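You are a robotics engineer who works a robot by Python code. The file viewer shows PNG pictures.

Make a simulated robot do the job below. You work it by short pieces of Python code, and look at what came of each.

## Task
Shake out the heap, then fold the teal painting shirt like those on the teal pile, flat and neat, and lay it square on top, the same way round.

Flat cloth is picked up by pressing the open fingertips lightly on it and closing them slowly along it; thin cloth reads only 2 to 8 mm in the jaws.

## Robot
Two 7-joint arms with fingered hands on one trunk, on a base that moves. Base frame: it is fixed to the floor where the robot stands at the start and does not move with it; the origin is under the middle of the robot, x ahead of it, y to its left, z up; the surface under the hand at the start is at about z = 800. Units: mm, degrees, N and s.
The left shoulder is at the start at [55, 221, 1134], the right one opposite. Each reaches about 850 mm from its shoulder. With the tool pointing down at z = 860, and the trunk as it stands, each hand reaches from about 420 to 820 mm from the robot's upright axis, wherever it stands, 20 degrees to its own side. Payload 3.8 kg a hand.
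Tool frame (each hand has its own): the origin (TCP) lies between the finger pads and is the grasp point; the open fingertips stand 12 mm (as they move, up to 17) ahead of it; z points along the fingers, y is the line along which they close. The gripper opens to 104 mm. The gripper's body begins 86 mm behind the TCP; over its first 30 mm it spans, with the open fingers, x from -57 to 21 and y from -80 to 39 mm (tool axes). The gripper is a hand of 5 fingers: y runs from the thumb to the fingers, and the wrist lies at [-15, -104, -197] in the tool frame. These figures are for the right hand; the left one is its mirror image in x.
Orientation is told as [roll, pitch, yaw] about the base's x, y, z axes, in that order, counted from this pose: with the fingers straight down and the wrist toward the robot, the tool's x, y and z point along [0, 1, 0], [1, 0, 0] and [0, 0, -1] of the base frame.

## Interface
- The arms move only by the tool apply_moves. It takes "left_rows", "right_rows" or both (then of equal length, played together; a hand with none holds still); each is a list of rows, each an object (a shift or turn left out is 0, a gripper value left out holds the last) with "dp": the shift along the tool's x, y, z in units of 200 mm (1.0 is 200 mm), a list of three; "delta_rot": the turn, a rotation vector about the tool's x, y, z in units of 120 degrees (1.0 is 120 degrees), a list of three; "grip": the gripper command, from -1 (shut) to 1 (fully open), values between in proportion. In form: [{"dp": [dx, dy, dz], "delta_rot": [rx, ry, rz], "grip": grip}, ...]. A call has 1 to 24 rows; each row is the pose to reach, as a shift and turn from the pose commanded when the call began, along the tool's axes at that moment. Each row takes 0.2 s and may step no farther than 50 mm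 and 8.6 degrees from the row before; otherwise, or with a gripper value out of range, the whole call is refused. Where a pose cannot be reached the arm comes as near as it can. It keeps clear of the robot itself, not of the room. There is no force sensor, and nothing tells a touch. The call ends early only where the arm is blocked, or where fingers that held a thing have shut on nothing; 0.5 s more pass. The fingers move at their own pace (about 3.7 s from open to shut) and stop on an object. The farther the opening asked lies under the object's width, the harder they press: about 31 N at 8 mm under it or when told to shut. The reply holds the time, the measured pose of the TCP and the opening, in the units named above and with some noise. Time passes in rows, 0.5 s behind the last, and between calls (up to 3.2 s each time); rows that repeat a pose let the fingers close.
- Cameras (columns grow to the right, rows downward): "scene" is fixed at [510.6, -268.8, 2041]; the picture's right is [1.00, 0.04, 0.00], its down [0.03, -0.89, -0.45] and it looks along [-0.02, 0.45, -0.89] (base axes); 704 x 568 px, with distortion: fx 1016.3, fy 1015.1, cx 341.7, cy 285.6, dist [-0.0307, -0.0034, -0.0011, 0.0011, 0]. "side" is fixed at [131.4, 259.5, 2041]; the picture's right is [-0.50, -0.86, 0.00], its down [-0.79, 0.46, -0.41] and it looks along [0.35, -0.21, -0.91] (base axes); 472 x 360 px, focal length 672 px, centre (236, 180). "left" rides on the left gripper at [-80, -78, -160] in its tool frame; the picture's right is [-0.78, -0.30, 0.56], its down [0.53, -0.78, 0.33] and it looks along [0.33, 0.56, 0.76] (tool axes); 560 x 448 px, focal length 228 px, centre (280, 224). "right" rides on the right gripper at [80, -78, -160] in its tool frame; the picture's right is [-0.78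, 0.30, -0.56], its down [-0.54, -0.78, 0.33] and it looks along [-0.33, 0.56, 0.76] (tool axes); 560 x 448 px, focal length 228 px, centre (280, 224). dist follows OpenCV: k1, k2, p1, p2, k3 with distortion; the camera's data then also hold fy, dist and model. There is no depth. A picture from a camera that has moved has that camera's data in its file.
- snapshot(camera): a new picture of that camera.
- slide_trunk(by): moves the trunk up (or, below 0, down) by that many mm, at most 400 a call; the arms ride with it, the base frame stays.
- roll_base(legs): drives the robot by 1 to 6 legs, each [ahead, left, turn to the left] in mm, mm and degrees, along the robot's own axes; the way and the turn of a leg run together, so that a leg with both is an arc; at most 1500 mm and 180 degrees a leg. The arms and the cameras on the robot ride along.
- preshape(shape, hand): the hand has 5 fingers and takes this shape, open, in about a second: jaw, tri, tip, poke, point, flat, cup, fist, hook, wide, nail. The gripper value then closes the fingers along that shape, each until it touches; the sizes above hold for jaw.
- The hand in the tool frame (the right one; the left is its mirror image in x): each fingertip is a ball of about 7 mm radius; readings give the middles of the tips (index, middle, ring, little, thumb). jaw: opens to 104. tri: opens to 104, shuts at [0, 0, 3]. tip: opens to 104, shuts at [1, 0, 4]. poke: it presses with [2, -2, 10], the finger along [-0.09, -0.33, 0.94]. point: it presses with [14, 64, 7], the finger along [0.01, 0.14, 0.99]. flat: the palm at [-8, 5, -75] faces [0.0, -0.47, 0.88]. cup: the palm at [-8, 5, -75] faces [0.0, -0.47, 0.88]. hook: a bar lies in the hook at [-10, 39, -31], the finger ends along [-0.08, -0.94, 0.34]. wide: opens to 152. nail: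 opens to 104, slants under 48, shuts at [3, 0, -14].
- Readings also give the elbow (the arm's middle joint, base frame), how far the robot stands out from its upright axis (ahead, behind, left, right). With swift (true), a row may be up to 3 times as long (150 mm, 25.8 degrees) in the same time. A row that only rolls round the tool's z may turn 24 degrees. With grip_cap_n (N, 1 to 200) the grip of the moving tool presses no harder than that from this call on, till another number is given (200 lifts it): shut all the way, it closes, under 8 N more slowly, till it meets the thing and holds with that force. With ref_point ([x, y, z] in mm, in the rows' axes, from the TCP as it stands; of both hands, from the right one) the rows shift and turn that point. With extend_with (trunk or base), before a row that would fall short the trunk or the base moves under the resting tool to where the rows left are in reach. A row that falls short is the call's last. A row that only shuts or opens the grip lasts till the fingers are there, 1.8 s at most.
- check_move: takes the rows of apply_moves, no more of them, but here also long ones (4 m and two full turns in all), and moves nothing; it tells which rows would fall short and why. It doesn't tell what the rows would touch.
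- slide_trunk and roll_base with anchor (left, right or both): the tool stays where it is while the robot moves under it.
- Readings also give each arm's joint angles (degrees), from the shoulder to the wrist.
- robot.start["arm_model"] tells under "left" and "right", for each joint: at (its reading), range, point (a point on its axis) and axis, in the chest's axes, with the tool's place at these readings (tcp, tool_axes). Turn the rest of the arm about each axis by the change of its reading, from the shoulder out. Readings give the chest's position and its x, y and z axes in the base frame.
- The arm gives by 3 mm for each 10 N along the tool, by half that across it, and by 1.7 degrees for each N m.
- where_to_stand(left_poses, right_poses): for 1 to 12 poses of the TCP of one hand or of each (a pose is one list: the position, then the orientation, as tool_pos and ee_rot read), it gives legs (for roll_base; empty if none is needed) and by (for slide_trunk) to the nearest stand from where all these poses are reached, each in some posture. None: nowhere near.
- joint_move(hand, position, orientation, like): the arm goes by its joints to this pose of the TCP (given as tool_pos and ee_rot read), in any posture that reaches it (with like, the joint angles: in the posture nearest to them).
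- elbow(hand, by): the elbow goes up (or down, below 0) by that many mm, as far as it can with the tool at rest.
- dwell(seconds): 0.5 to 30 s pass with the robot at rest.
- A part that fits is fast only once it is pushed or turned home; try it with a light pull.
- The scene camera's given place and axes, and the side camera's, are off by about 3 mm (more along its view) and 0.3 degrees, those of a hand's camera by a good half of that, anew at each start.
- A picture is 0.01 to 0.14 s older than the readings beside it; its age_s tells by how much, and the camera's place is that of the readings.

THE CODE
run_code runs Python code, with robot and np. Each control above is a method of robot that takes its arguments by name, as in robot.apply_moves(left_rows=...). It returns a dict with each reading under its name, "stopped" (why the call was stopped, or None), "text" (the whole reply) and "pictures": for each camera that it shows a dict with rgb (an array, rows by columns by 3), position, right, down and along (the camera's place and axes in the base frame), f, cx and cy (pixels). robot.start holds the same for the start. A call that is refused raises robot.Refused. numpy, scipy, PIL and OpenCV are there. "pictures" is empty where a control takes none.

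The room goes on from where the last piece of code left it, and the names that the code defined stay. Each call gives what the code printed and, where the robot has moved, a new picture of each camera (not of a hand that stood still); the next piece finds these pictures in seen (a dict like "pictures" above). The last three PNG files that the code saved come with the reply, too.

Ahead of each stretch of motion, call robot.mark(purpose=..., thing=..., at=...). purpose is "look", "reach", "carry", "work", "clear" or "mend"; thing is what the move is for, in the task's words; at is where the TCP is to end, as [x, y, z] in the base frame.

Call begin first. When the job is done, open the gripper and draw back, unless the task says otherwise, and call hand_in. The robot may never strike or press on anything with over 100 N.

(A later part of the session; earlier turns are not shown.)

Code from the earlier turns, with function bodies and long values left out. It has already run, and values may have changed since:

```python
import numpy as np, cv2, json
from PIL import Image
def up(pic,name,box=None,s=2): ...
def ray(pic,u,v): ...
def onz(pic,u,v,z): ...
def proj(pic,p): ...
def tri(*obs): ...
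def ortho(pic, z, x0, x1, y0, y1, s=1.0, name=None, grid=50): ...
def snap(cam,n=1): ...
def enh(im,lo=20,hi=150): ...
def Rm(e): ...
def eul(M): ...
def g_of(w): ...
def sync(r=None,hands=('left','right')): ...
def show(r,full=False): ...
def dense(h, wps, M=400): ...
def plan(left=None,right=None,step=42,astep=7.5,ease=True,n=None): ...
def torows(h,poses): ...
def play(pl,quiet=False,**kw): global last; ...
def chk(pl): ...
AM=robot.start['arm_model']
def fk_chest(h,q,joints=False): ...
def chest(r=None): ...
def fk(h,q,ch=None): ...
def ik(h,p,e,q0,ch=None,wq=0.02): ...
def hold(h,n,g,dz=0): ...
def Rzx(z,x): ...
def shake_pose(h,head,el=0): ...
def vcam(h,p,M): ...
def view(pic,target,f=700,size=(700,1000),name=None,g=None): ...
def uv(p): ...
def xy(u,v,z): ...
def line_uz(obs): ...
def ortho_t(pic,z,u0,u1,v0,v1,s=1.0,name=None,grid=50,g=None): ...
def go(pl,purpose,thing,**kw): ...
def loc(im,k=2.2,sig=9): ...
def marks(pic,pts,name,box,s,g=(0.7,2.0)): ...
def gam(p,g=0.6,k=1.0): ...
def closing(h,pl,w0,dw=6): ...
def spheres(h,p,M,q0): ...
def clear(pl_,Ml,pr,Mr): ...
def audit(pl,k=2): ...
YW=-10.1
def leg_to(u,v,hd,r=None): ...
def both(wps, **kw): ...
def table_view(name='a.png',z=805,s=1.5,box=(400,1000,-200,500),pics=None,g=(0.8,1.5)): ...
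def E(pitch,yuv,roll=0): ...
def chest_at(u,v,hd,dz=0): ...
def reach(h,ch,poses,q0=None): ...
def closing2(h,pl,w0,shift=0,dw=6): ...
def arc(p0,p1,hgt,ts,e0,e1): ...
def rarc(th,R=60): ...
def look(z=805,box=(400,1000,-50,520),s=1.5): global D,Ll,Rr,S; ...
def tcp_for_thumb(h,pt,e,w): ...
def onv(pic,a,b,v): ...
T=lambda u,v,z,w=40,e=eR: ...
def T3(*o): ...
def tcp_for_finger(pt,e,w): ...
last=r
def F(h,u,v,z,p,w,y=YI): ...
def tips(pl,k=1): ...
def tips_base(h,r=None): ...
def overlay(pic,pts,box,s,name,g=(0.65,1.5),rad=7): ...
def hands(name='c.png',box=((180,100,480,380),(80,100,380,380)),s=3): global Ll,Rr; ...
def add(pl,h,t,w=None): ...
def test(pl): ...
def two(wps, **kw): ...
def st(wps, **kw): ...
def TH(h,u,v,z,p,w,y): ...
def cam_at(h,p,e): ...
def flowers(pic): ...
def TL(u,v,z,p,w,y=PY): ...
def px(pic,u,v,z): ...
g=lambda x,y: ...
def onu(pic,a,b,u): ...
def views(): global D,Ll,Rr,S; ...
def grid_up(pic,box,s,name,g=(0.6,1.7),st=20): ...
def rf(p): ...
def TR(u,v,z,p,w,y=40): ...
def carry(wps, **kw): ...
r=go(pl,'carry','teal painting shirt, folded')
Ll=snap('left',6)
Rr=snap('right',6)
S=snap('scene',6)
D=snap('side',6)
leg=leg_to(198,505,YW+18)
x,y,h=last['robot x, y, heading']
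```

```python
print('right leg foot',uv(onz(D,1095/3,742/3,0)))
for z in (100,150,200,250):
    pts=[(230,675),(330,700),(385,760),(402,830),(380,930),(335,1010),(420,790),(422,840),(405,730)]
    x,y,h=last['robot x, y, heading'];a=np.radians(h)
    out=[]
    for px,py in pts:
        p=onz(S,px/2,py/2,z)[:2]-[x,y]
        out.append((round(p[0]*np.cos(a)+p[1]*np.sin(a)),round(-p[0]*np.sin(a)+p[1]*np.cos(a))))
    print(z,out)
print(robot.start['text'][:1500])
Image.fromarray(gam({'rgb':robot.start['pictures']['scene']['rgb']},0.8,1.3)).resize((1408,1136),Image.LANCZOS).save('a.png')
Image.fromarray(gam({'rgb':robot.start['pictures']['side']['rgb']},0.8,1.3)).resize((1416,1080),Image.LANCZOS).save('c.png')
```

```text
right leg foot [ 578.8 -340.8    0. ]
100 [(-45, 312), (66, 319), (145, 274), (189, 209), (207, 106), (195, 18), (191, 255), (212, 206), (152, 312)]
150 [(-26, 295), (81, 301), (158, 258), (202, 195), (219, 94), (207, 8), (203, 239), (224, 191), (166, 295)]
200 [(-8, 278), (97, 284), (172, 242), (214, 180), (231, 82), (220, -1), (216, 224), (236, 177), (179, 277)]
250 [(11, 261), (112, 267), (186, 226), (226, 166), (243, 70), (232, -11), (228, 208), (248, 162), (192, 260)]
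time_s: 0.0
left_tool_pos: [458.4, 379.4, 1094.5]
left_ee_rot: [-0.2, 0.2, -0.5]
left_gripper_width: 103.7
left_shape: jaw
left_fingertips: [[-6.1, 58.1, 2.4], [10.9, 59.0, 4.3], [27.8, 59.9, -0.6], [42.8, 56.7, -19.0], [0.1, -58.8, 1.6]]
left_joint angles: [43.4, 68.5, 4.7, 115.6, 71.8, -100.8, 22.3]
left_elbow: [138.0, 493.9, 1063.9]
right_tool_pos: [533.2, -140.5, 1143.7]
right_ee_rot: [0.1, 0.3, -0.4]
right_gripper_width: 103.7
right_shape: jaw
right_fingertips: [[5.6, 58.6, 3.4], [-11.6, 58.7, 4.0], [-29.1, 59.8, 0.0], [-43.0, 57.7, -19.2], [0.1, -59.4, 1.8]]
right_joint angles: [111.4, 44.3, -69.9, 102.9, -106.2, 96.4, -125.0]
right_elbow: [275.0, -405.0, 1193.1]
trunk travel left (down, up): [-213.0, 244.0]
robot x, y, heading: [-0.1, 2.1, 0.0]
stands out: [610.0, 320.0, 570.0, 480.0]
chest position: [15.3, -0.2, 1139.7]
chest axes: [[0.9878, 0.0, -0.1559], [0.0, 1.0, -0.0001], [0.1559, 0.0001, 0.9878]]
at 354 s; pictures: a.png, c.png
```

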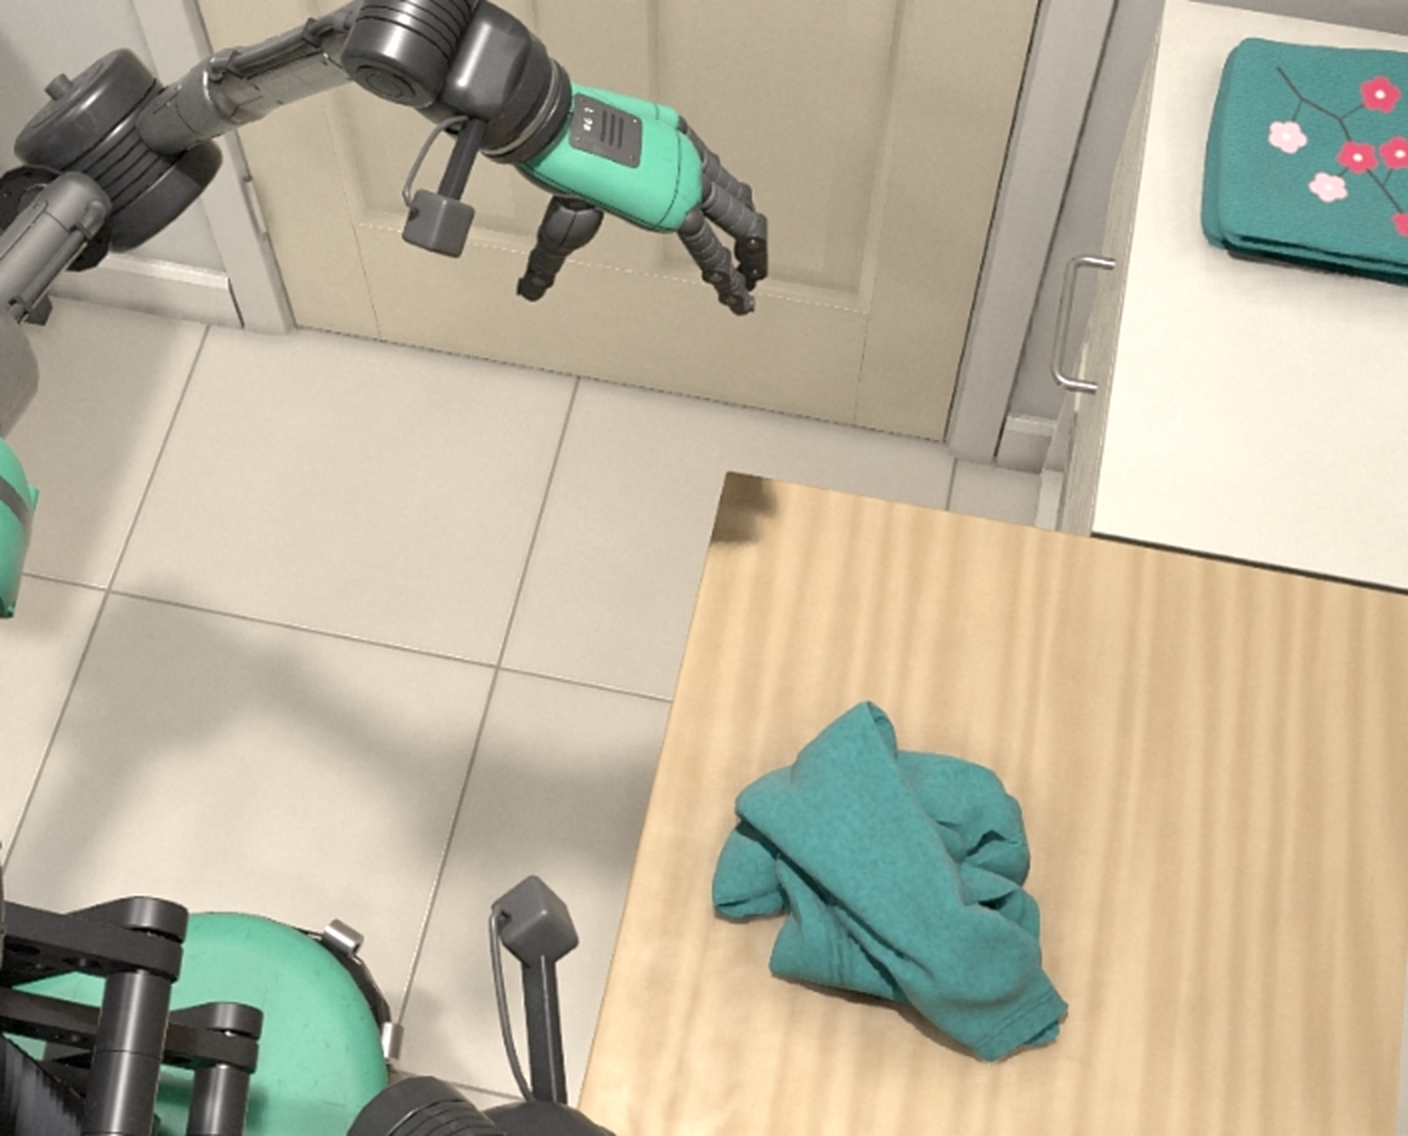

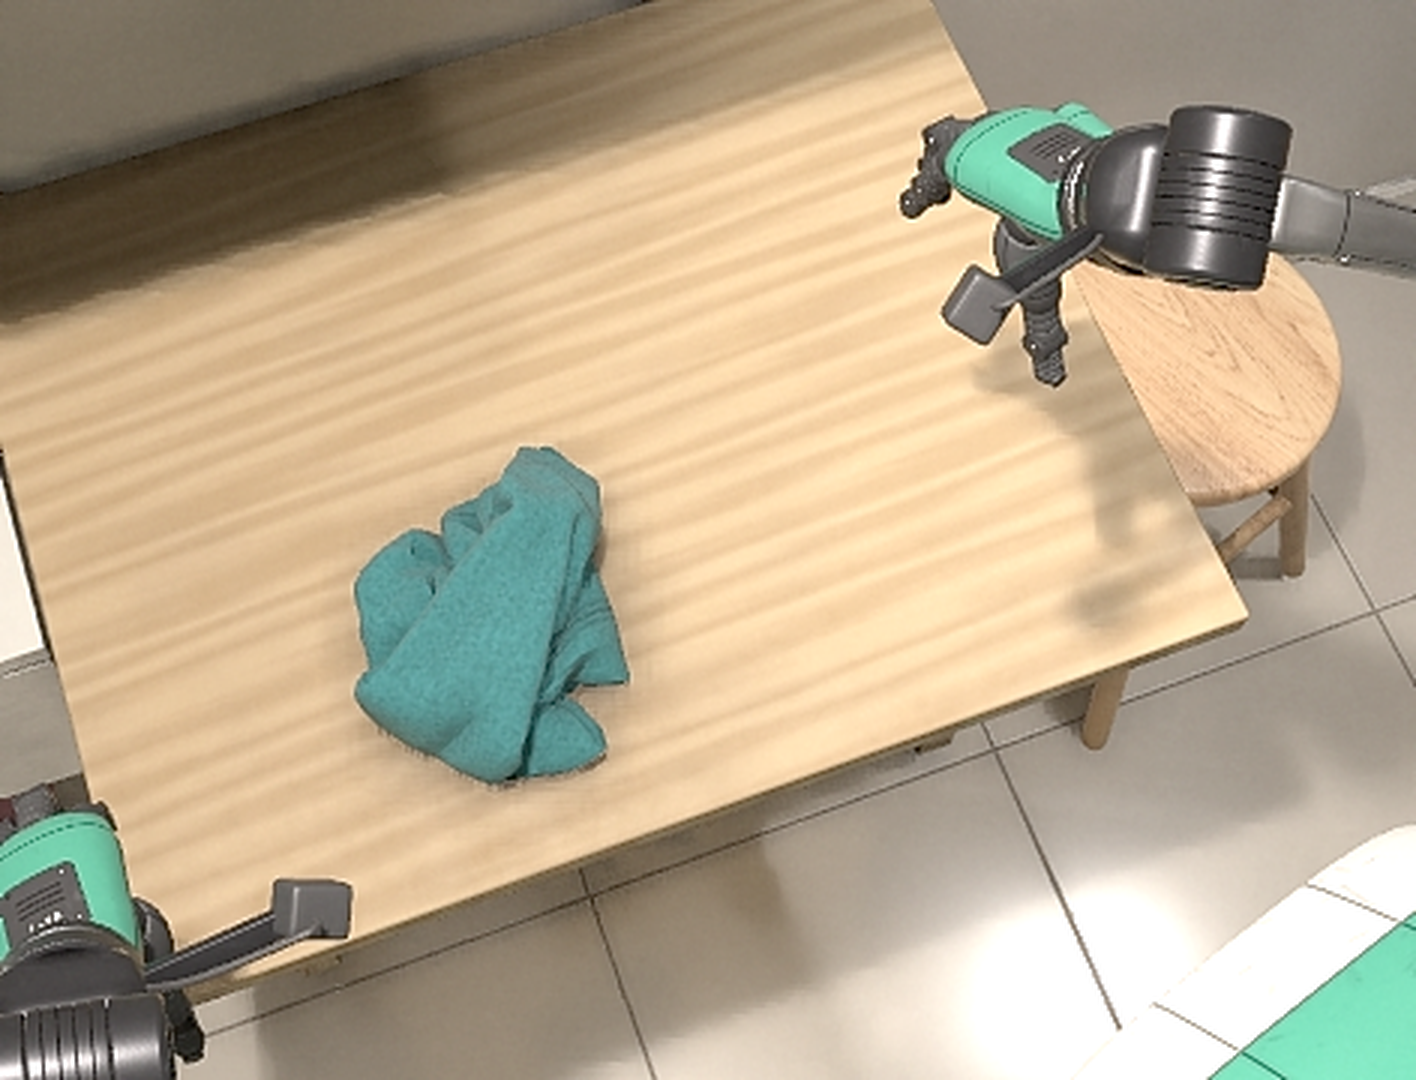

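```python
for z in (0,30,400,750):
    print(z,uv(onz(D,935/3,745/3,z)).round(),uv(onz(D,322/3,972/3,z)).round())
Image.fromarray(gam({'rgb':robot.start['pictures']['left']['rgb']},0.7,1.3)).resize((1400,1120),Image.LANCZOS).save('a.png')
Image.fromarray(gam({'rgb':robot.start['pictures']['right']['rgb']},0.7,1.3)).resize((1400,1120),Image.LANCZOS).save('c.png')
```

```text
0 [ 634. -180.    0.] [626. 496.   0.]
30 [ 626. -173.   30.] [618. 493.  30.]
400 [526. -90. 400.] [520. 453. 400.]
750 [432. -12. 750.] [427. 416. 750.]
at 354 s; pictures: a.png, c.png
```

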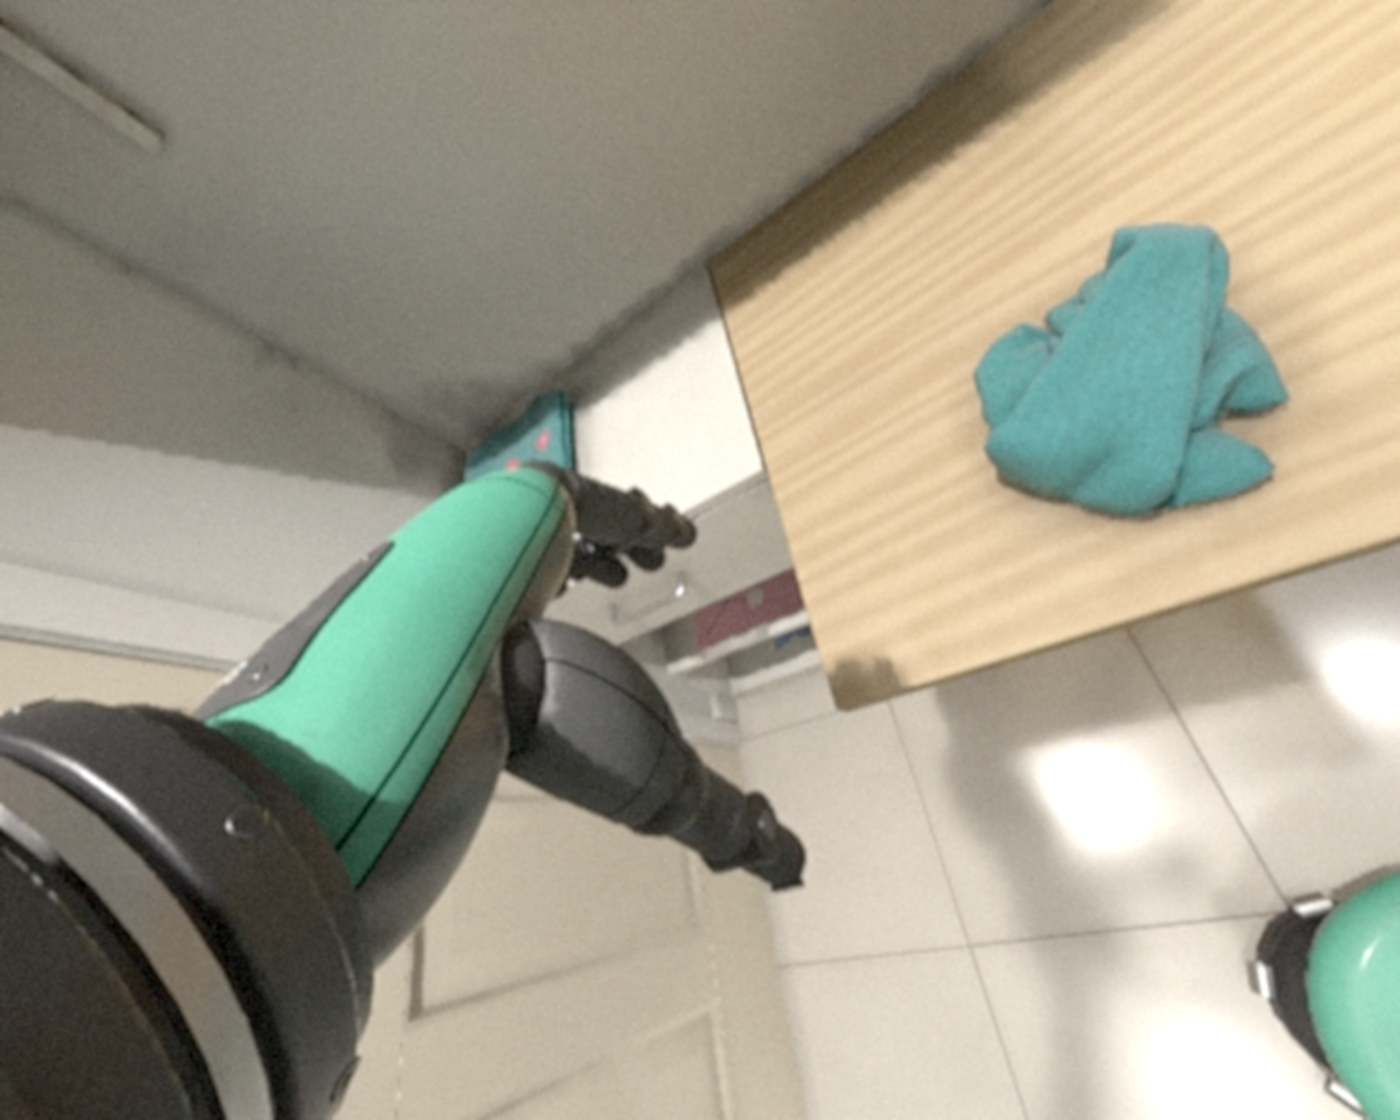

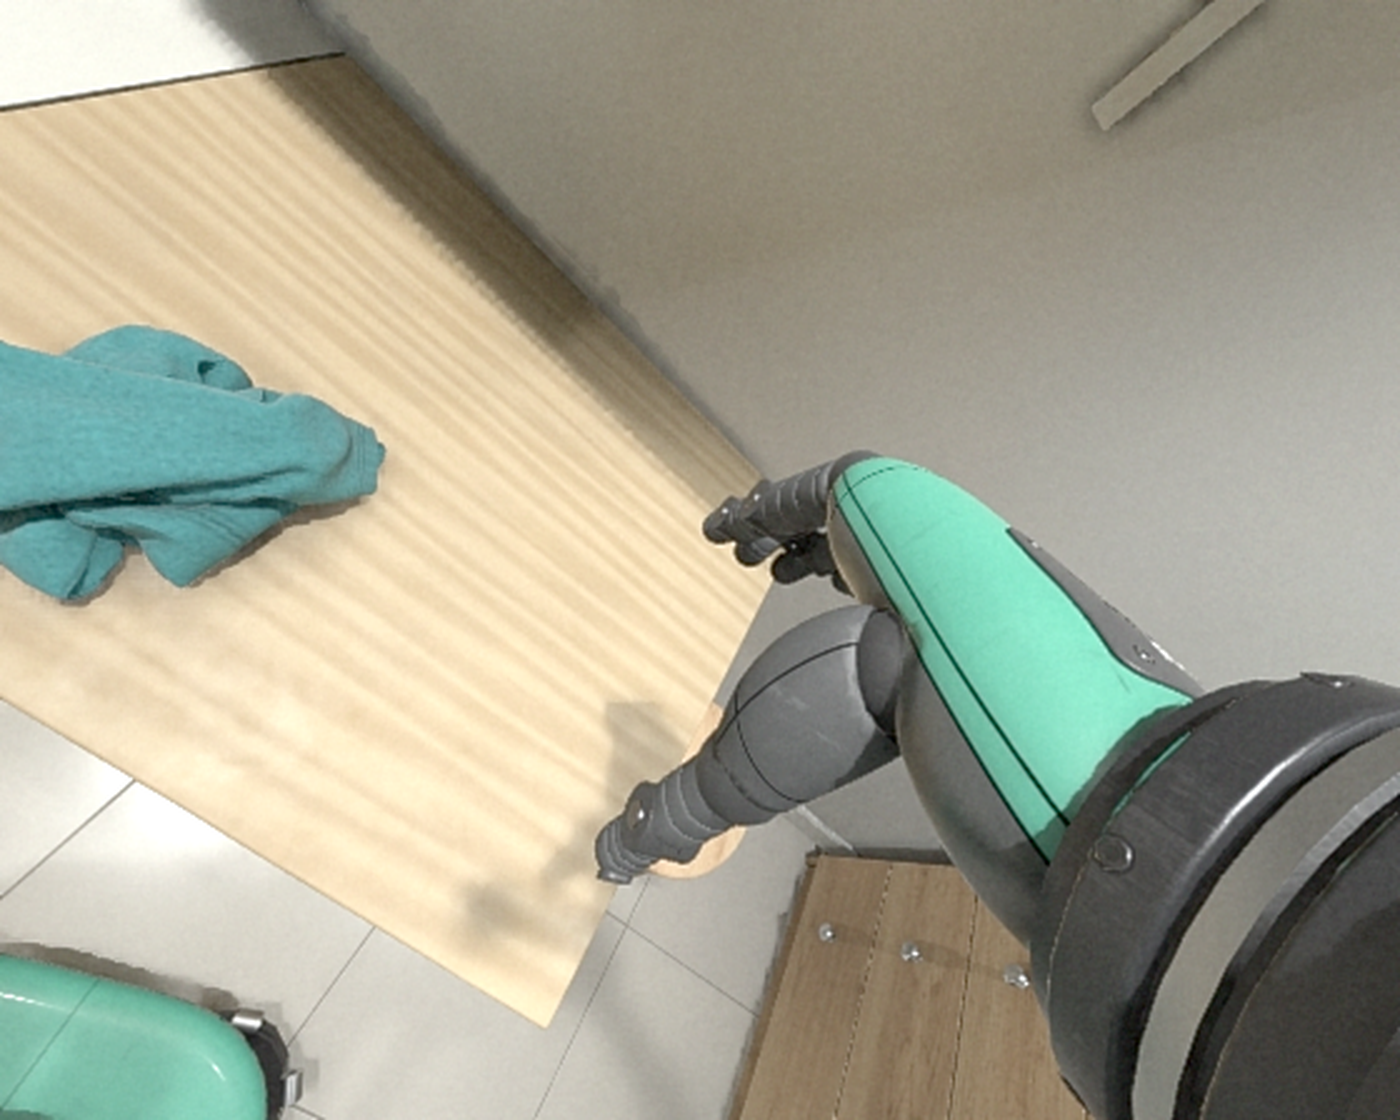

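```python
robot.mark(purpose='carry',thing='teal painting shirt',at=[round(float(x)) for x in xy(819,633,1073)])
r=robot.roll_base(legs=[leg_to(198,505,YW+18)]);last=r;sync();show(r)
x,y,h=r['robot x, y, heading'];print(uv([x,y,0]),h-YW)
for hh in('left','right'): print(hh,uv(r[hh+'_tool_pos']),uv(r[hh+'_elbow']))
views()
```

```text
Traceback (most recent call last):
  File "code146", line 2, in <module>
    r=robot.roll_base(legs=[leg_to(198,505,YW+18)]);last=r;sync();show(r)
                                                           ~~~~^^
  File "code4", line 13, in sync
    for h in hands: cmd[h][0]=np.array(r[h+'_tool_pos'],float);cmd[h][1]=Rm(r[h+'_ee_rot'])
                                                                         ~~^^^^^^^^^^^^^^^^
  File "code4", line 5, in Rm
    def Rm(e): return Rot.from_euler('xyz',e,degrees=True).as_matrix()@R0
                      ~~~~~~~~~~~~~~~~~~~~~~~~~~~~~~~~~~~~~~~~~~~~~~~~^~~
ValueError: matmul: Input operand 1 has a mismatch in its core dimension 0, with gufunc signature (n?,k),(k,m?)->(n?,m?) (size 2 is different from 3)
at 357 s; pictures: scene, right, left, side
```

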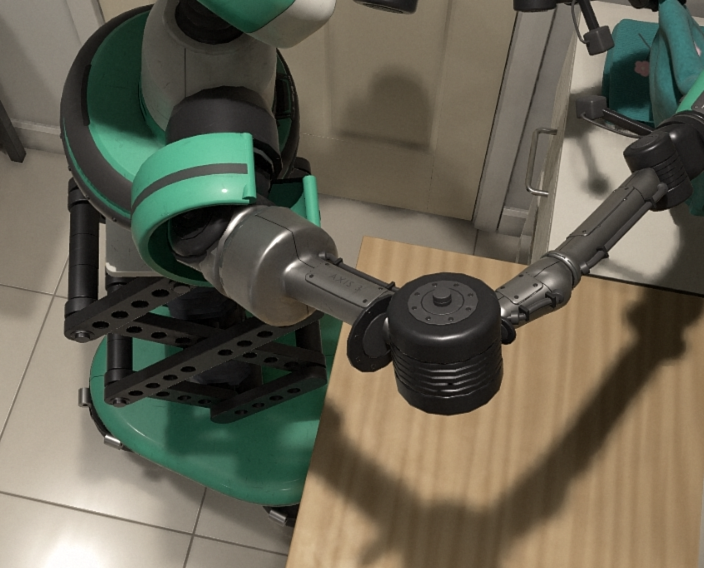

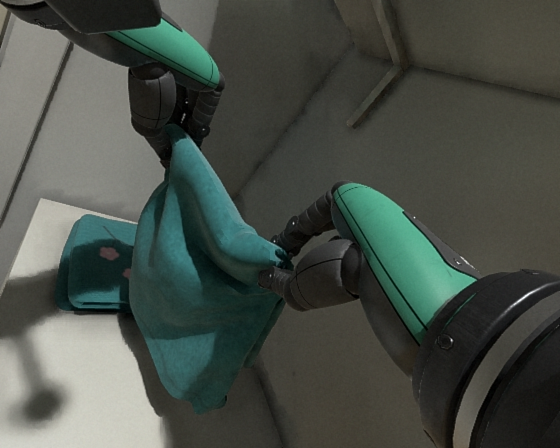

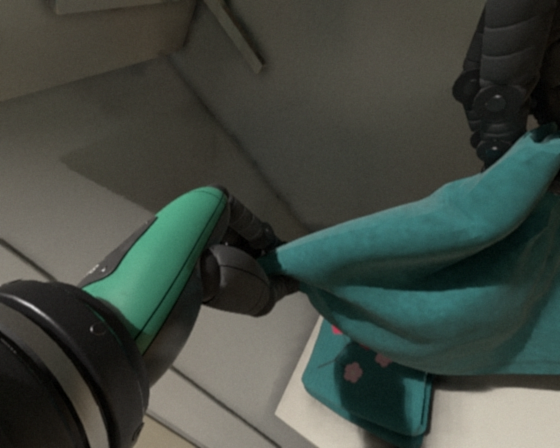

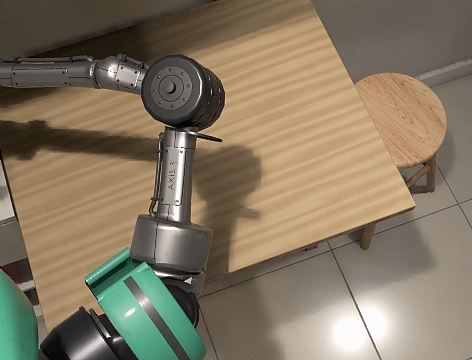

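```python
R0=np.array([[0,1,0],[1,0,0],[0,0,-1.]])
import types,dis
used={}
for k,fn in list(globals().items()):
    if isinstance(fn,types.FunctionType) and fn.__module__==Rm.__module__:
        def walk(co):
            for i in dis.get_instructions(co):
                if i.opname=='LOAD_GLOBAL' and i.argval in globals() and not callable(globals()[i.argval]) and not isinstance(globals()[i.argval],types.ModuleType): used.setdefault(i.argval,set()).add(k)
            for c in co.co_consts:
                if isinstance(c,types.CodeType): walk(c)
        walk(fn.__code__)
print({k:sorted(v) for k,v in used.items()})
sync();show(last)
bx,by,bh=last['robot x, y, heading'];print(uv([bx,by,0]),bh-YW)
for hh in('left','right'): print(hh,uv(last[hh+'_tool_pos']),uv(last[hh+'_elbow']))
views()
```

```text
{'robot': ['chest_at', 'chk', 'go', 'play', 'snap', 'test'], 'R0': ['Rm', 'eul'], 'eH': ['F', 'TH', 'st', 'two'], 'last': ['cam_at', 'chest', 'clear', 'leg_to', 'sync', 'tips_base'], 'cmd': ['dense', 'hold', 'play', 'show', 'sync', 'torows'], 'AM': ['fk_chest', 'ik'], 'CAM': ['vcam'], 'U': ['line_uz', 'onu', 'ortho_t', 'uv', 'xy'], 'Vv': ['onv', 'ortho_t', 'uv', 'xy'], 'VC': ['both'], 'HS': ['both'], 'YW': ['E', 'both', 'chest_at'], 'S': ['table_view'], 'D': ['table_view'], 'p': ['f'], 'R1': ['f'], 'x': ['f', 'rf'], 'y': ['f', 'rf'], 'Ll': ['cam_at', 'hands', 'look', 'views'], 'Rr': ['cam_at', 'hands', 'look', 'views'], 'c': ['rf'], 's_': ['rf'], 'HSP': ['carry']}
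t 357.3 stopped None
  left [887.2, 626.1, 1076.9] [-0.2, -37.1, 22.8] w 0.0 err [0. 0. 0.] q [58.3, 13.4, -40.4, 110.4, -16.7, -93.4, 47.1] elb [536.2, 762.9, 964.0]
  right [922.0, 470.8, 1072.6] [0.1, -36.0, 51.7] w 0.0 err [0. 0. 0.] q [134.3, 46.3, -129.4, 100.0, 151.1, -2.5, -39.5] elb [583.1, 76.1, 1245.9]
[204.3 501.    0. ] 17.7
left [ 763.7  772.  1076.9] [394.1 845.1 964. ]
right [ 825.1  625.2 1072.6] [ 560.7  177.2 1245.9]
at 359 s; pictures: b.png
```

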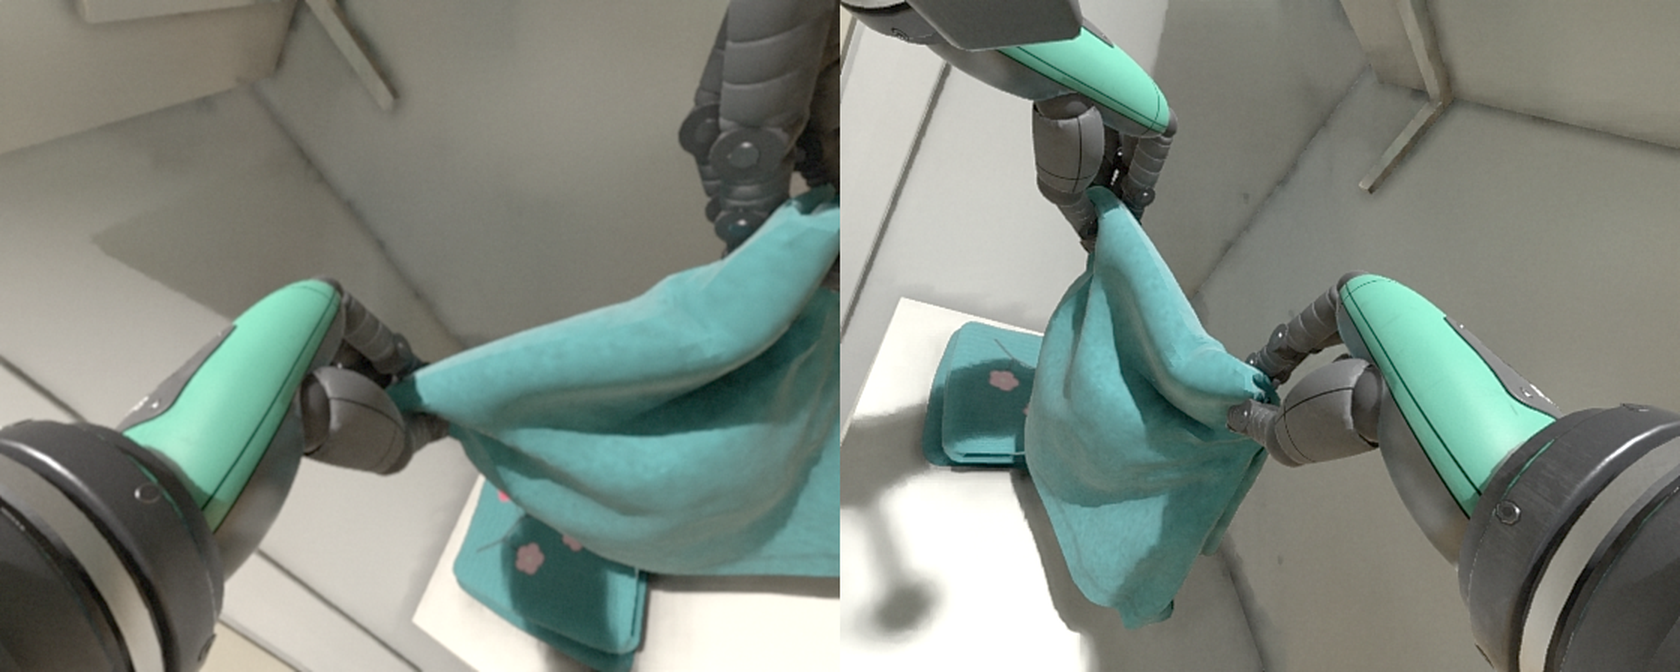

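```python
S0=robot.start['pictures']['scene']
ims=[ortho_t(q,838,660,1040,700,1040,1.7,None,50,(0.6,1.6)) for q in (S0,Ll,Rr)]
Image.fromarray(np.hstack(ims)).save('a.png')
print(flowers(S0),flowers(Ll),flowers(Rr),sep='\n')
for q in (S0,Ll,Rr):
    print([uv(onz(q,*c_,838)).round(1).tolist() for c_,n_ in flowers(q)])
```

```text
[([689.6, 46.9], 259), ([643.0, 67.7], 162), ([687.0, 77.3], 449), ([663.8, 93.2], 137), ([700.4, 111.4], 65)]
[]
[]
[[850.8, 924.1, 838.0], [784.7, 869.0, 838.0], [850.2, 865.0, 838.0], [818.4, 828.0, 838.0], [873.0, 806.3, 838.0]]
[]
[]
at 359 s; pictures: a.png
```

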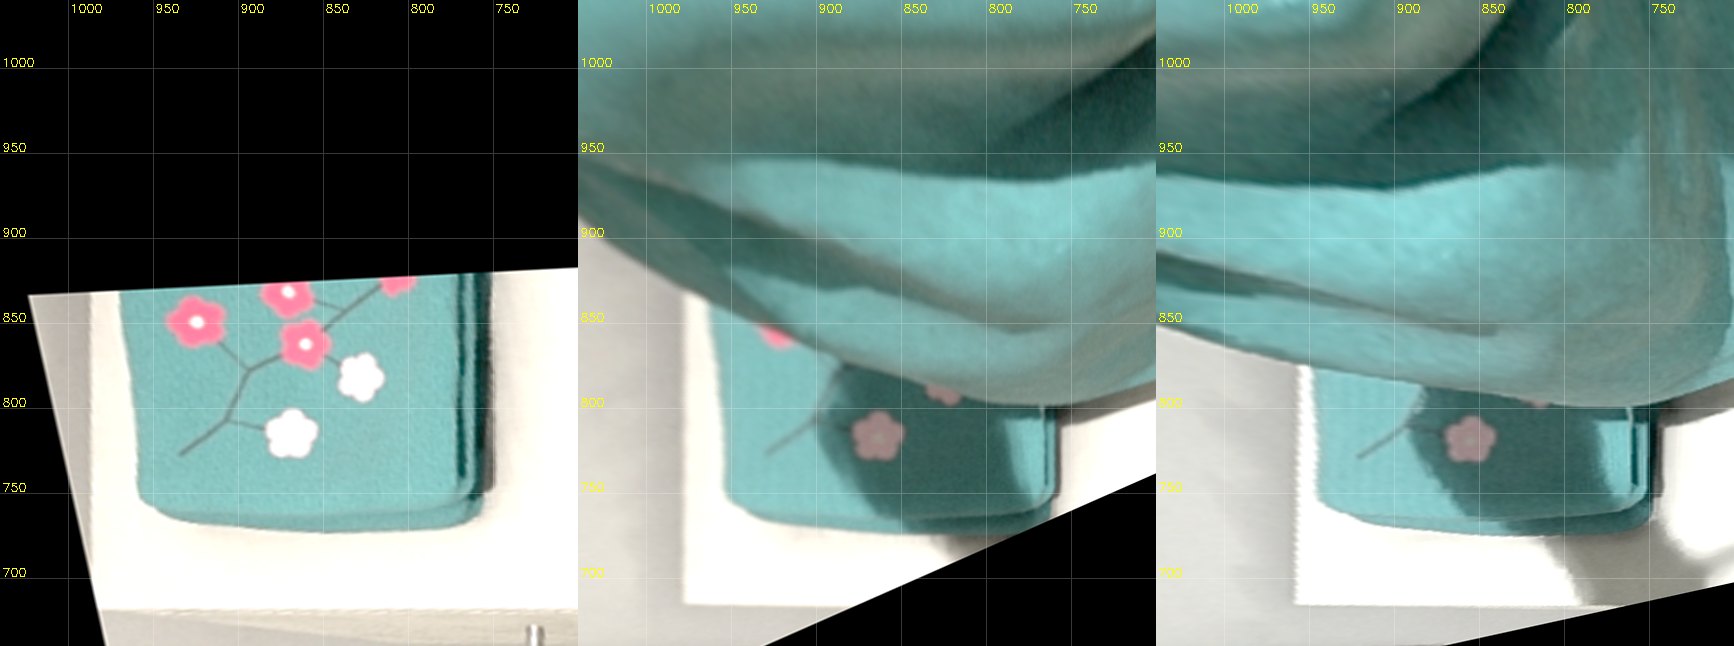

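```python
def o2p(q,X,Y,k,z=838,u1=1040,v1=1040,s=1.7,w=578):
    return proj(q,xy(u1-Y/s,v1-(X-k*w)/s,z))
print(o2p(Ll,878,435,1),o2p(Rr,1470,438,2))
for a_,b_,c_ in [((878,435),(1470,438),(291,433)),((767,454),(1359,458),(181,455))]:
    pl_=o2p(Ll,*a_,1);pr_=o2p(Rr,*b_,2);ps_=o2p(S0,*c_,0)
    pl_=np.ravel(pl_);pr_=np.ravel(pr_);ps_=np.ravel(ps_)
    print(T3((Ll,*pl_[:2]),(Rr,*pr_[:2])),T3((Ll,*pl_[:2]),(S0,*ps_[:2])),T3((Rr,*pr_[:2]),(S0,*ps_[:2])))
print(uv(Ll['position']),uv(Rr['position']))
for uu in (940,955,970,985):
    for pt in (-37,-50,-60):
        pl=carry([(870,790,1080,(pt-37)/2,(pt-37)/2,9,38,9),(uu,862,1050,pt,pt,9,38,0)])
        print(uu,pt,test(pl)[:200])
```

```text
[352.625972   371.18900511] [109.42347911 253.12677366]
(array([791.8, 883. , 811.9]), [1.1, 1.1]) (array([782.7, 859.7, 845.9]), [1.9, 1.9]) (array([797.4, 912.3, 785.3]), [2.6, 2.6])
(array([778.9, 951.6, 813.7]), [1.4, 1.4]) (array([772.3, 929.5, 839.7]), [1.8, 1.8]) (array([780.2, 967.6, 800.5]), [1.0, 1.0])
[ 673.6  618.6 1159.5] [ 680.8  523.6 1157.1]
940 -37 every row is in reach
940 -50 every row is in reach
940 -60 every row is in reach
955 -37 every row is in reach
955 -50 every row is in reach
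955 -60 every row is in reach
970 -37 every row is in reach
970 -50 every row is in reach
970 -60 every row is in reach
985 -37 left hand would fall short: row 8 (row 8: the arm is stretched; short by 7.0 mm and 0.0 degrees; the last pose is in reach with the trunk moved by -50.0 mm; with extend_with the robot looks for a plac
985 -50 every row is in reach
985 -60 every row is in reach
at 359 s; pictures: scene, side
```

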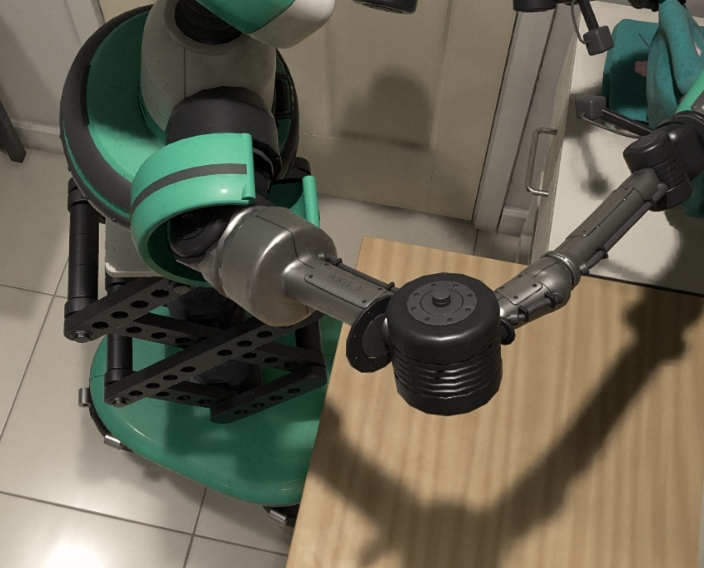

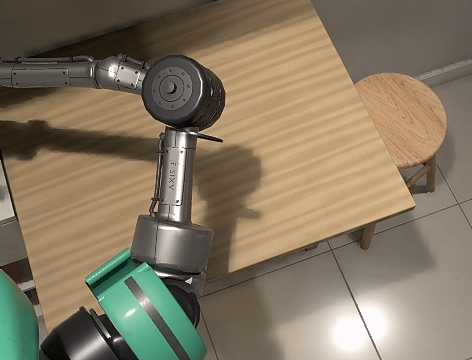

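```python
wps=[(885,790,1078,-46,-46,9,38,9),(972,862,1062,-55,-55,9,38,0),(930,862,1020,-55,-55,9,38,0),(855,862,975,-55,-55,9,38,0),(790,862,905,-55,-55,9,38,0),(767,862,866,-55,-55,9,38,0)]
pl=carry(wps,step=35)
print(len(pl['left']),test(pl))
for hh in('left','right'):
    q=np.array(last[hh+'_joint angles'])
    for P_,M_,_ in pl[hh]:
        q,er=ik(hh,P_,M_,q,None,0.03);J=fk(hh,q)[2]
        print(hh,uv(P_).round(),q.round(),er,'elb',uv(J[3]).round(),'wr',uv(J[5]).round())
print(AM['left']['range'],AM['right']['range'])
```

```text
18 every row is in reach
left [ 776.  783. 1078.] [ 58.  15. -39. 109. -15. -89.  47.] 0.0 elb [390. 852. 965.] wr [ 593.  692. 1168.]
left [ 800.  806. 1079.] [ 58.  18. -37. 105. -11. -80.  46.] 0.0 elb [385. 865. 968.] wr [ 609.  723. 1163.]
left [ 824.  828. 1080.] [ 59.  20. -35. 101.  -8. -71.  44.] 0.0 elb [381. 875. 973.] wr [ 627.  755. 1156.]
left [ 850.  849. 1080.] [ 60.  21. -34.  95.  -4. -61.  43.] 0.0 elb [381. 883. 980.] wr [ 646.  787. 1149.]
left [ 875.  870. 1080.] [ 62.  22. -34.  88.  -1. -51.  40.] 0.0 elb [383. 889. 989.] wr [ 666.  819. 1141.]
left [ 902.  890. 1079.] [ 65.  21. -34.  79.   1. -42.  39.] 0.0 elb [ 392.  888. 1000.] wr [ 690.  845. 1133.]
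left [ 930.  908. 1076.] [ 69.  20. -35.  68.   4. -33.  37.] 0.0 elb [ 403.  885. 1015.] wr [ 714.  870. 1123.]
left [ 957.  926. 1072.] [ 74.  18. -38.  55.   8. -21.  34.] 0.0 elb [ 418.  878. 1036.] wr [ 739.  896. 1110.]
left [ 969.  943. 1058.] [ 78.  18. -44.  44.  14.  -9.  34.] 0.0 elb [ 424.  878. 1052.] wr [ 748.  923. 1086.]
left [ 946.  942. 1035.] [ 69.  21. -38.  55.   9. -12.  34.] 0.0 elb [ 400.  890. 1016.] wr [ 725.  923. 1062.]
left [ 920.  942. 1014.] [ 61.  24. -34.  64.   6. -14.  35.] 0.0 elb [375. 898. 988.] wr [ 699.  922. 1042.]
left [891. 942. 998.] [ 54.  27. -30.  74.   4. -16.  36.] 0.0 elb [347. 905. 965.] wr [ 670.  922. 1026.]
left [863. 942. 982.] [ 47.  30. -27.  81.   2. -16.  37.] 0.0 elb [319. 909. 946.] wr [ 642.  922. 1009.]
left [837. 942. 960.] [ 40.  31. -24.  86.  -0. -16.  38.] 0.0 elb [292. 908. 929.] wr [616. 922. 988.]
left [814. 942. 936.] [ 33.  31. -20.  90.  -2. -14.  38.] 0.0 elb [268. 902. 914.] wr [593. 921. 963.]
left [794. 942. 910.] [ 27.  30. -17.  92.  -4. -11.  38.] 0.0 elb [247. 893. 900.] wr [573. 922. 938.]
left [776. 942. 883.] [ 22.  29. -14.  92.  -6.  -8.  37.] 0.0 elb [229. 882. 889.] wr [555. 922. 910.]
left [768. 942. 868.] [ 20.  28. -13.  92.  -7.  -6.  36.] 0.0 elb [221. 875. 884.] wr [547. 922. 895.]
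right [ 832.  635. 1074.] [ 134.   44. -130.   99.  152.    1.  -39.] 0.0 elb [ 565.  188. 1249.] wr [ 744.  452. 1168.]
right [ 847.  654. 1075.] [ 134.   39. -131.   96.  154.    7.  -38.] 0.0 elb [ 572.  211. 1256.] wr [ 747.  474. 1161.]
right [ 863.  674. 1076.] [ 132.   34. -132.   93.  157.   12.  -37.] 0.0 elb [ 578.  236. 1259.] wr [ 751.  496. 1154.]
right [ 880.  693. 1076.] [ 131.   29. -133.   89.  160.   17.  -37.] 0.0 elb [ 584.  263. 1258.] wr [ 755.  521. 1146.]
right [ 897.  712. 1076.] [ 128.   24. -133.   84.  163.   21.  -37.] 0.0 elb [ 589.  290. 1254.] wr [ 762.  546. 1138.]
right [ 917.  731. 1075.] [ 125.   19. -132.   77.  164.   23.  -36.] 0.0 elb [ 595.  315. 1241.] wr [ 774.  567. 1128.]
right [ 938.  749. 1072.] [ 121.   14. -131.   69.  163.   23.  -35.] 0.0 elb [ 599.  341. 1224.] wr [ 788.  589. 1119.]
right [ 958.  767. 1068.] [ 116.    9. -130.   58.  162.   23.  -34.] 0.0 elb [ 600.  370. 1203.] wr [ 801.  612. 1107.]
right [ 967.  784. 1054.] [ 111.    4. -130.   51.  163.   27.  -34.] 0.0 elb [ 597.  396. 1178.] wr [ 802.  635. 1081.]
right [ 944.  783. 1031.] [ 112.    6. -130.   59.  164.   34.  -36.] 0.0 elb [ 600.  387. 1180.] wr [ 778.  635. 1058.]
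right [ 918.  782. 1010.] [ 111.    8. -129.   67.  164.   39.  -40.] 0.0 elb [ 603.  375. 1177.] wr [ 752.  634. 1038.]
right [889. 782. 994.] [ 109.   11. -126.   74.  164.   45.  -44.] 0.0 elb [ 607.  364. 1170.] wr [ 724.  634. 1022.]
right [860. 782. 978.] [ 108.   12. -126.   80.  164.   50.  -46.] 0.0 elb [ 608.  359. 1165.] wr [ 695.  634. 1005.]
right [835. 782. 956.] [ 107.   12. -126.   84.  163.   55.  -47.] 0.0 elb [ 609.  360. 1157.] wr [669. 634. 984.]
right [812. 782. 932.] [ 104.   11. -127.   86.  162.   60.  -47.] 0.0 elb [ 609.  364. 1145.] wr [647. 634. 960.]
right [791. 782. 906.] [ 101.   10. -128.   87.  160.   64.  -46.] 0.0 elb [ 608.  370. 1130.] wr [626. 634. 934.]
right [774. 782. 879.] [  98.    8. -129.   87.  158.   67.  -46.] 0.0 elb [ 605.  377. 1112.] wr [608. 634. 906.]
right [766. 782. 864.] [  96.    7. -130.   86.  158.   68.  -45.] 0.0 elb [ 603.  381. 1102.] wr [600. 634. 892.]
[[-66.0, 170.0], [-23.0, 147.0], [-147.0, 147.0], [2.0, 144.0], [-164.0, 164.0], [-115.0, 115.0], [-172.0, 172.0]] [[-66.0, 170.0], [-23.0, 147.0], [-147.0, 147.0], [2.0, 144.0], [-164.0, 164.0], [-115.0, 115.0], [-172.0, 172.0]]
at 359 s; pictures: scene, side
```

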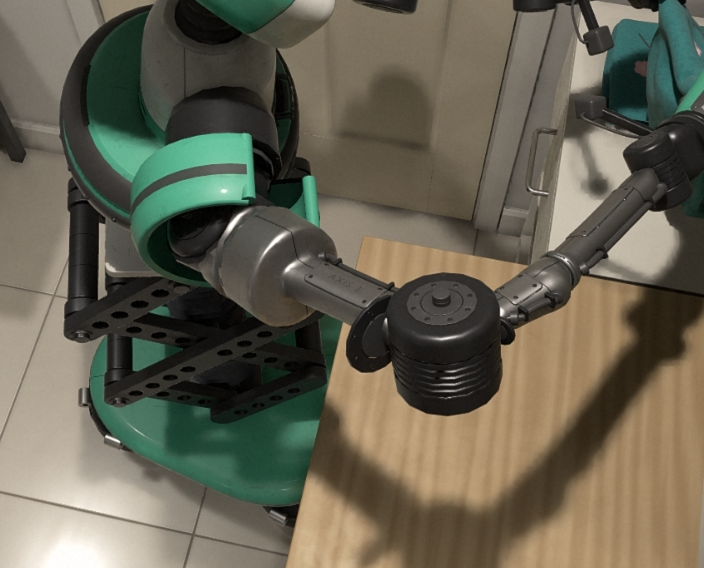

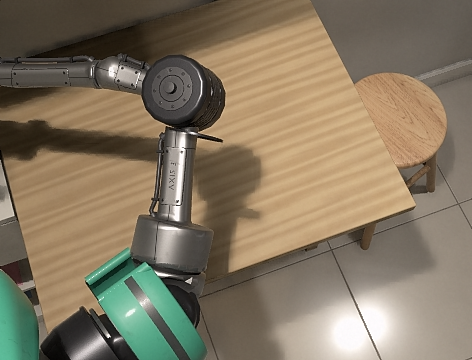

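```python
pl=carry([(885,790,1078,-46,-46,9,38,9),(968,862,1064,-55,-55,9,38,0)],step=28)
audit(pl,3)
r=go(pl,'carry','teal painting shirt')
for hh in('left','right'): print(hh,uv(last[hh+'_tool_pos']),uv(last[hh+'_elbow']))
views()
```

```text
[ 773.4  781.2 1077.7] [ 830.9  632.9 1073.4] sep 159 (34, (6, 6), 0.0, 0.0)
[ 833.1  834.9 1079.9] [ 868.8  679.8 1075.8] sep 159 (37, (6, 6), 0.0, 0.0)
[ 895.   886.1 1079. ] [ 911.2  727.1 1075. ] sep 160 (40, (6, 6), 0.1, 0.1)
[ 958.5  934.1 1068.3] [ 958.5  774.4 1064.4] sep 160 (42, (6, 6), 0.2, 0.1)
[ 969.3  941.8 1066. ] [ 966.7  782.2 1062. ] sep 160 (42, (6, 6), 0.3, 0.1)
["left joints allow a turn about the tool's z of: [0.0, -70.0]", "right joints allow a turn about the tool's z of: [0.0, -10.0]"]
t 362.0 stopped None
  left [1118.8, 757.3, 1067.1] [-0.2, -54.9, -0.8] w 0.0 err [-0.6  0.1  1.1] q [77.6, 18.1, -42.4, 45.2, 16.1, -10.5, 29.8] elb [570.9, 789.9, 1052.0]
  right [1088.8, 600.4, 1062.2] [0.1, -55.0, 27.6] w 0.0 err [-0.1 -0.2  0.2] q [108.4, 7.2, -120.3, 52.1, 163.2, 25.7, -44.6] elb [660.1, 272.0, 1169.0]
left [ 968.7  941.8 1067.1] [ 423.5  877.8 1052. ]
right [ 966.6  782.  1062.2] [ 602.2  383.5 1169. ]
at 364 s; pictures: scene, right, left, side, b.png
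```

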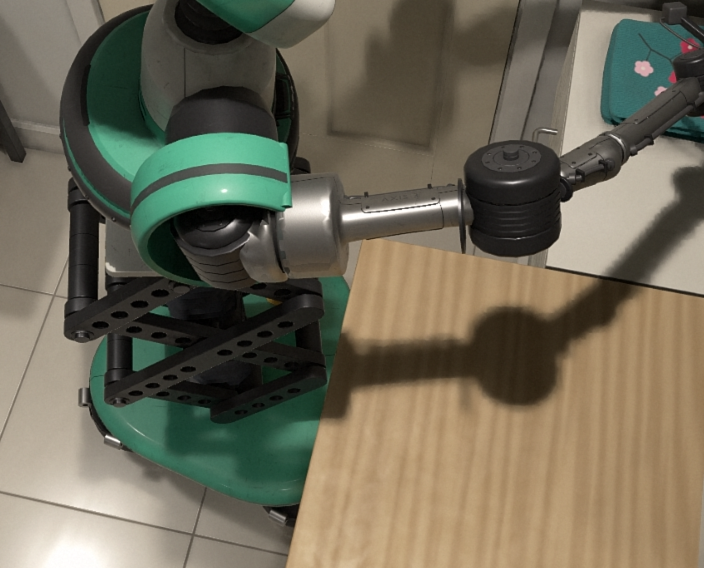

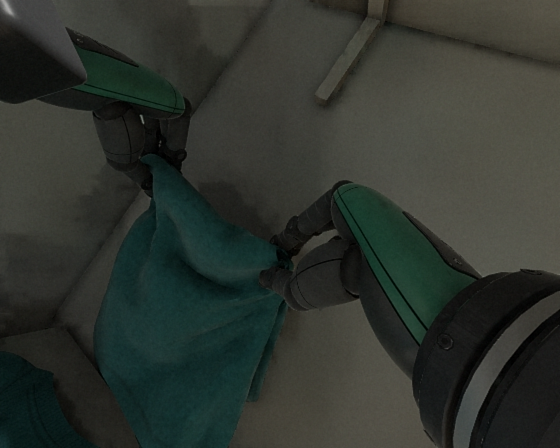

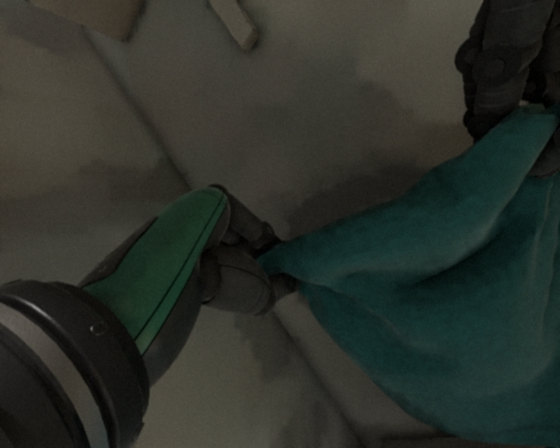

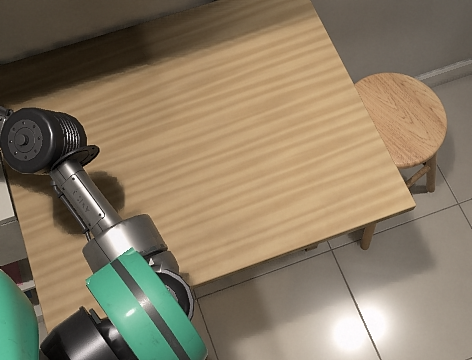

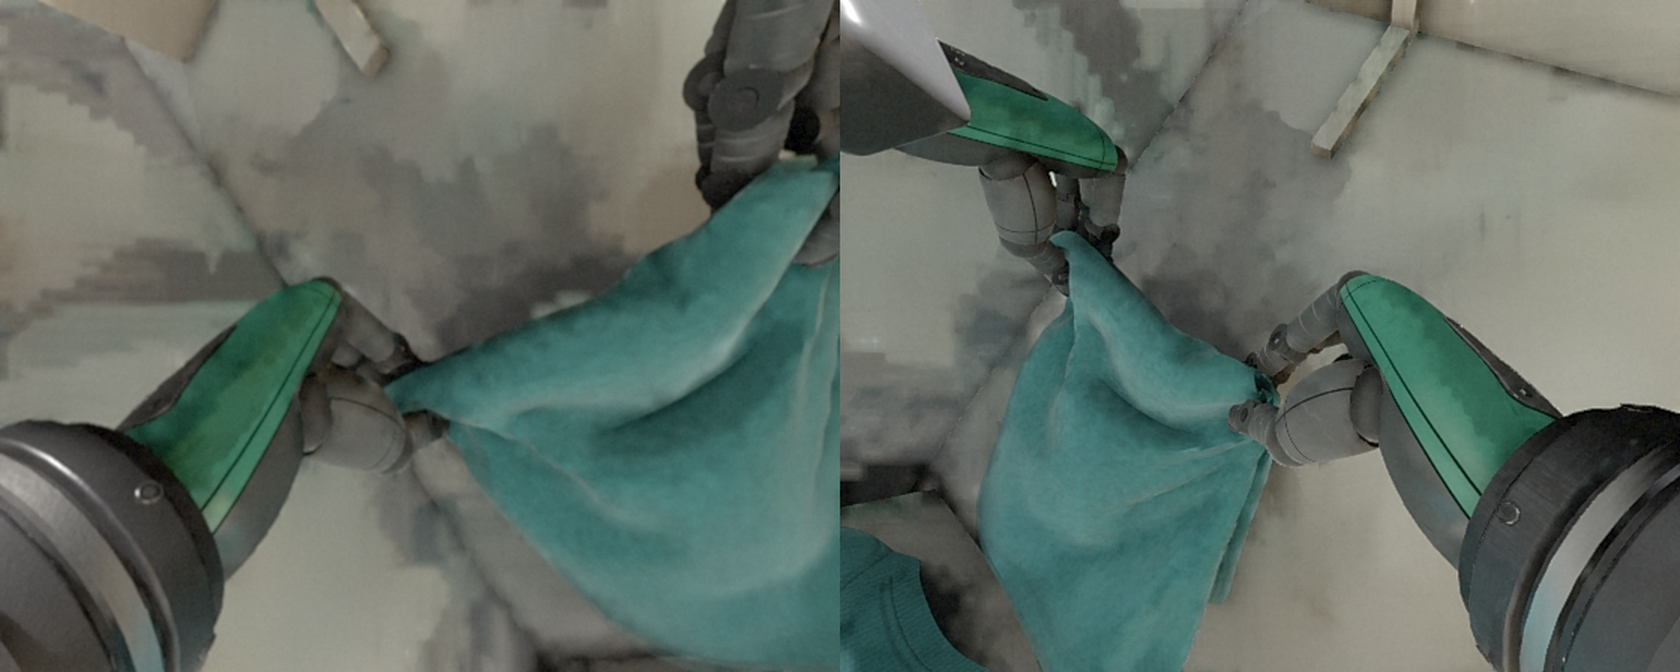

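```python
Image.fromarray(np.hstack([np.array(Image.fromarray(gam(Ll,0.55,2.6)).crop((260,200,560,448)).resize((900,744),Image.LANCZOS)),np.array(Image.fromarray(gam(Rr,0.55,2.6)).crop((0,200,300,448)).resize((900,744),Image.LANCZOS))])).save('a.png')
for z in (860,875,890):
    print(z,[uv(onz(Rr,a_,b_,z)).round().tolist() for a_,b_ in [(97,365),(120,405),(141,447)]],[uv(onz(Ll,a_,b_,z)).round().tolist() for a_,b_ in [(400,410),(440,431),(490,438),(550,442)]])
print('pile far',[uv(onz(Rr,a_,b_,834)).round().tolist() for a_,b_ in [(0,351),(18,355),(35,367),(53,373),(58,405),(70,425),(97,447)]])
print('cab corner',uv(onz(Rr,63,327,797)))
```

```text
860 [[990.0, 888.0, 860.0], [985.0, 837.0, 860.0], [979.0, 793.0, 860.0]] [[1026.0, 960.0, 860.0], [1003.0, 924.0, 860.0], [995.0, 887.0, 860.0], [991.0, 851.0, 860.0]]
875 [[977.0, 878.0, 875.0], [972.0, 830.0, 875.0], [966.0, 790.0, 875.0]] [[1013.0, 952.0, 875.0], [990.0, 918.0, 875.0], [983.0, 884.0, 875.0], [979.0, 850.0, 875.0]]
890 [[963.0, 868.0, 890.0], [958.0, 824.0, 890.0], [953.0, 786.0, 890.0]] [[999.0, 944.0, 890.0], [978.0, 912.0, 890.0], [971.0, 880.0, 890.0], [968.0, 849.0, 890.0]]
pile far [[948.0, 960.0, 834.0], [958.0, 950.0, 834.0], [965.0, 930.0, 834.0], [974.0, 915.0, 834.0], [964.0, 880.0, 834.0], [964.0, 857.0, 834.0], [972.0, 826.0, 834.0]]
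cab corner [1041.7 1008.8  797. ]
at 364 s; pictures: a.png
```

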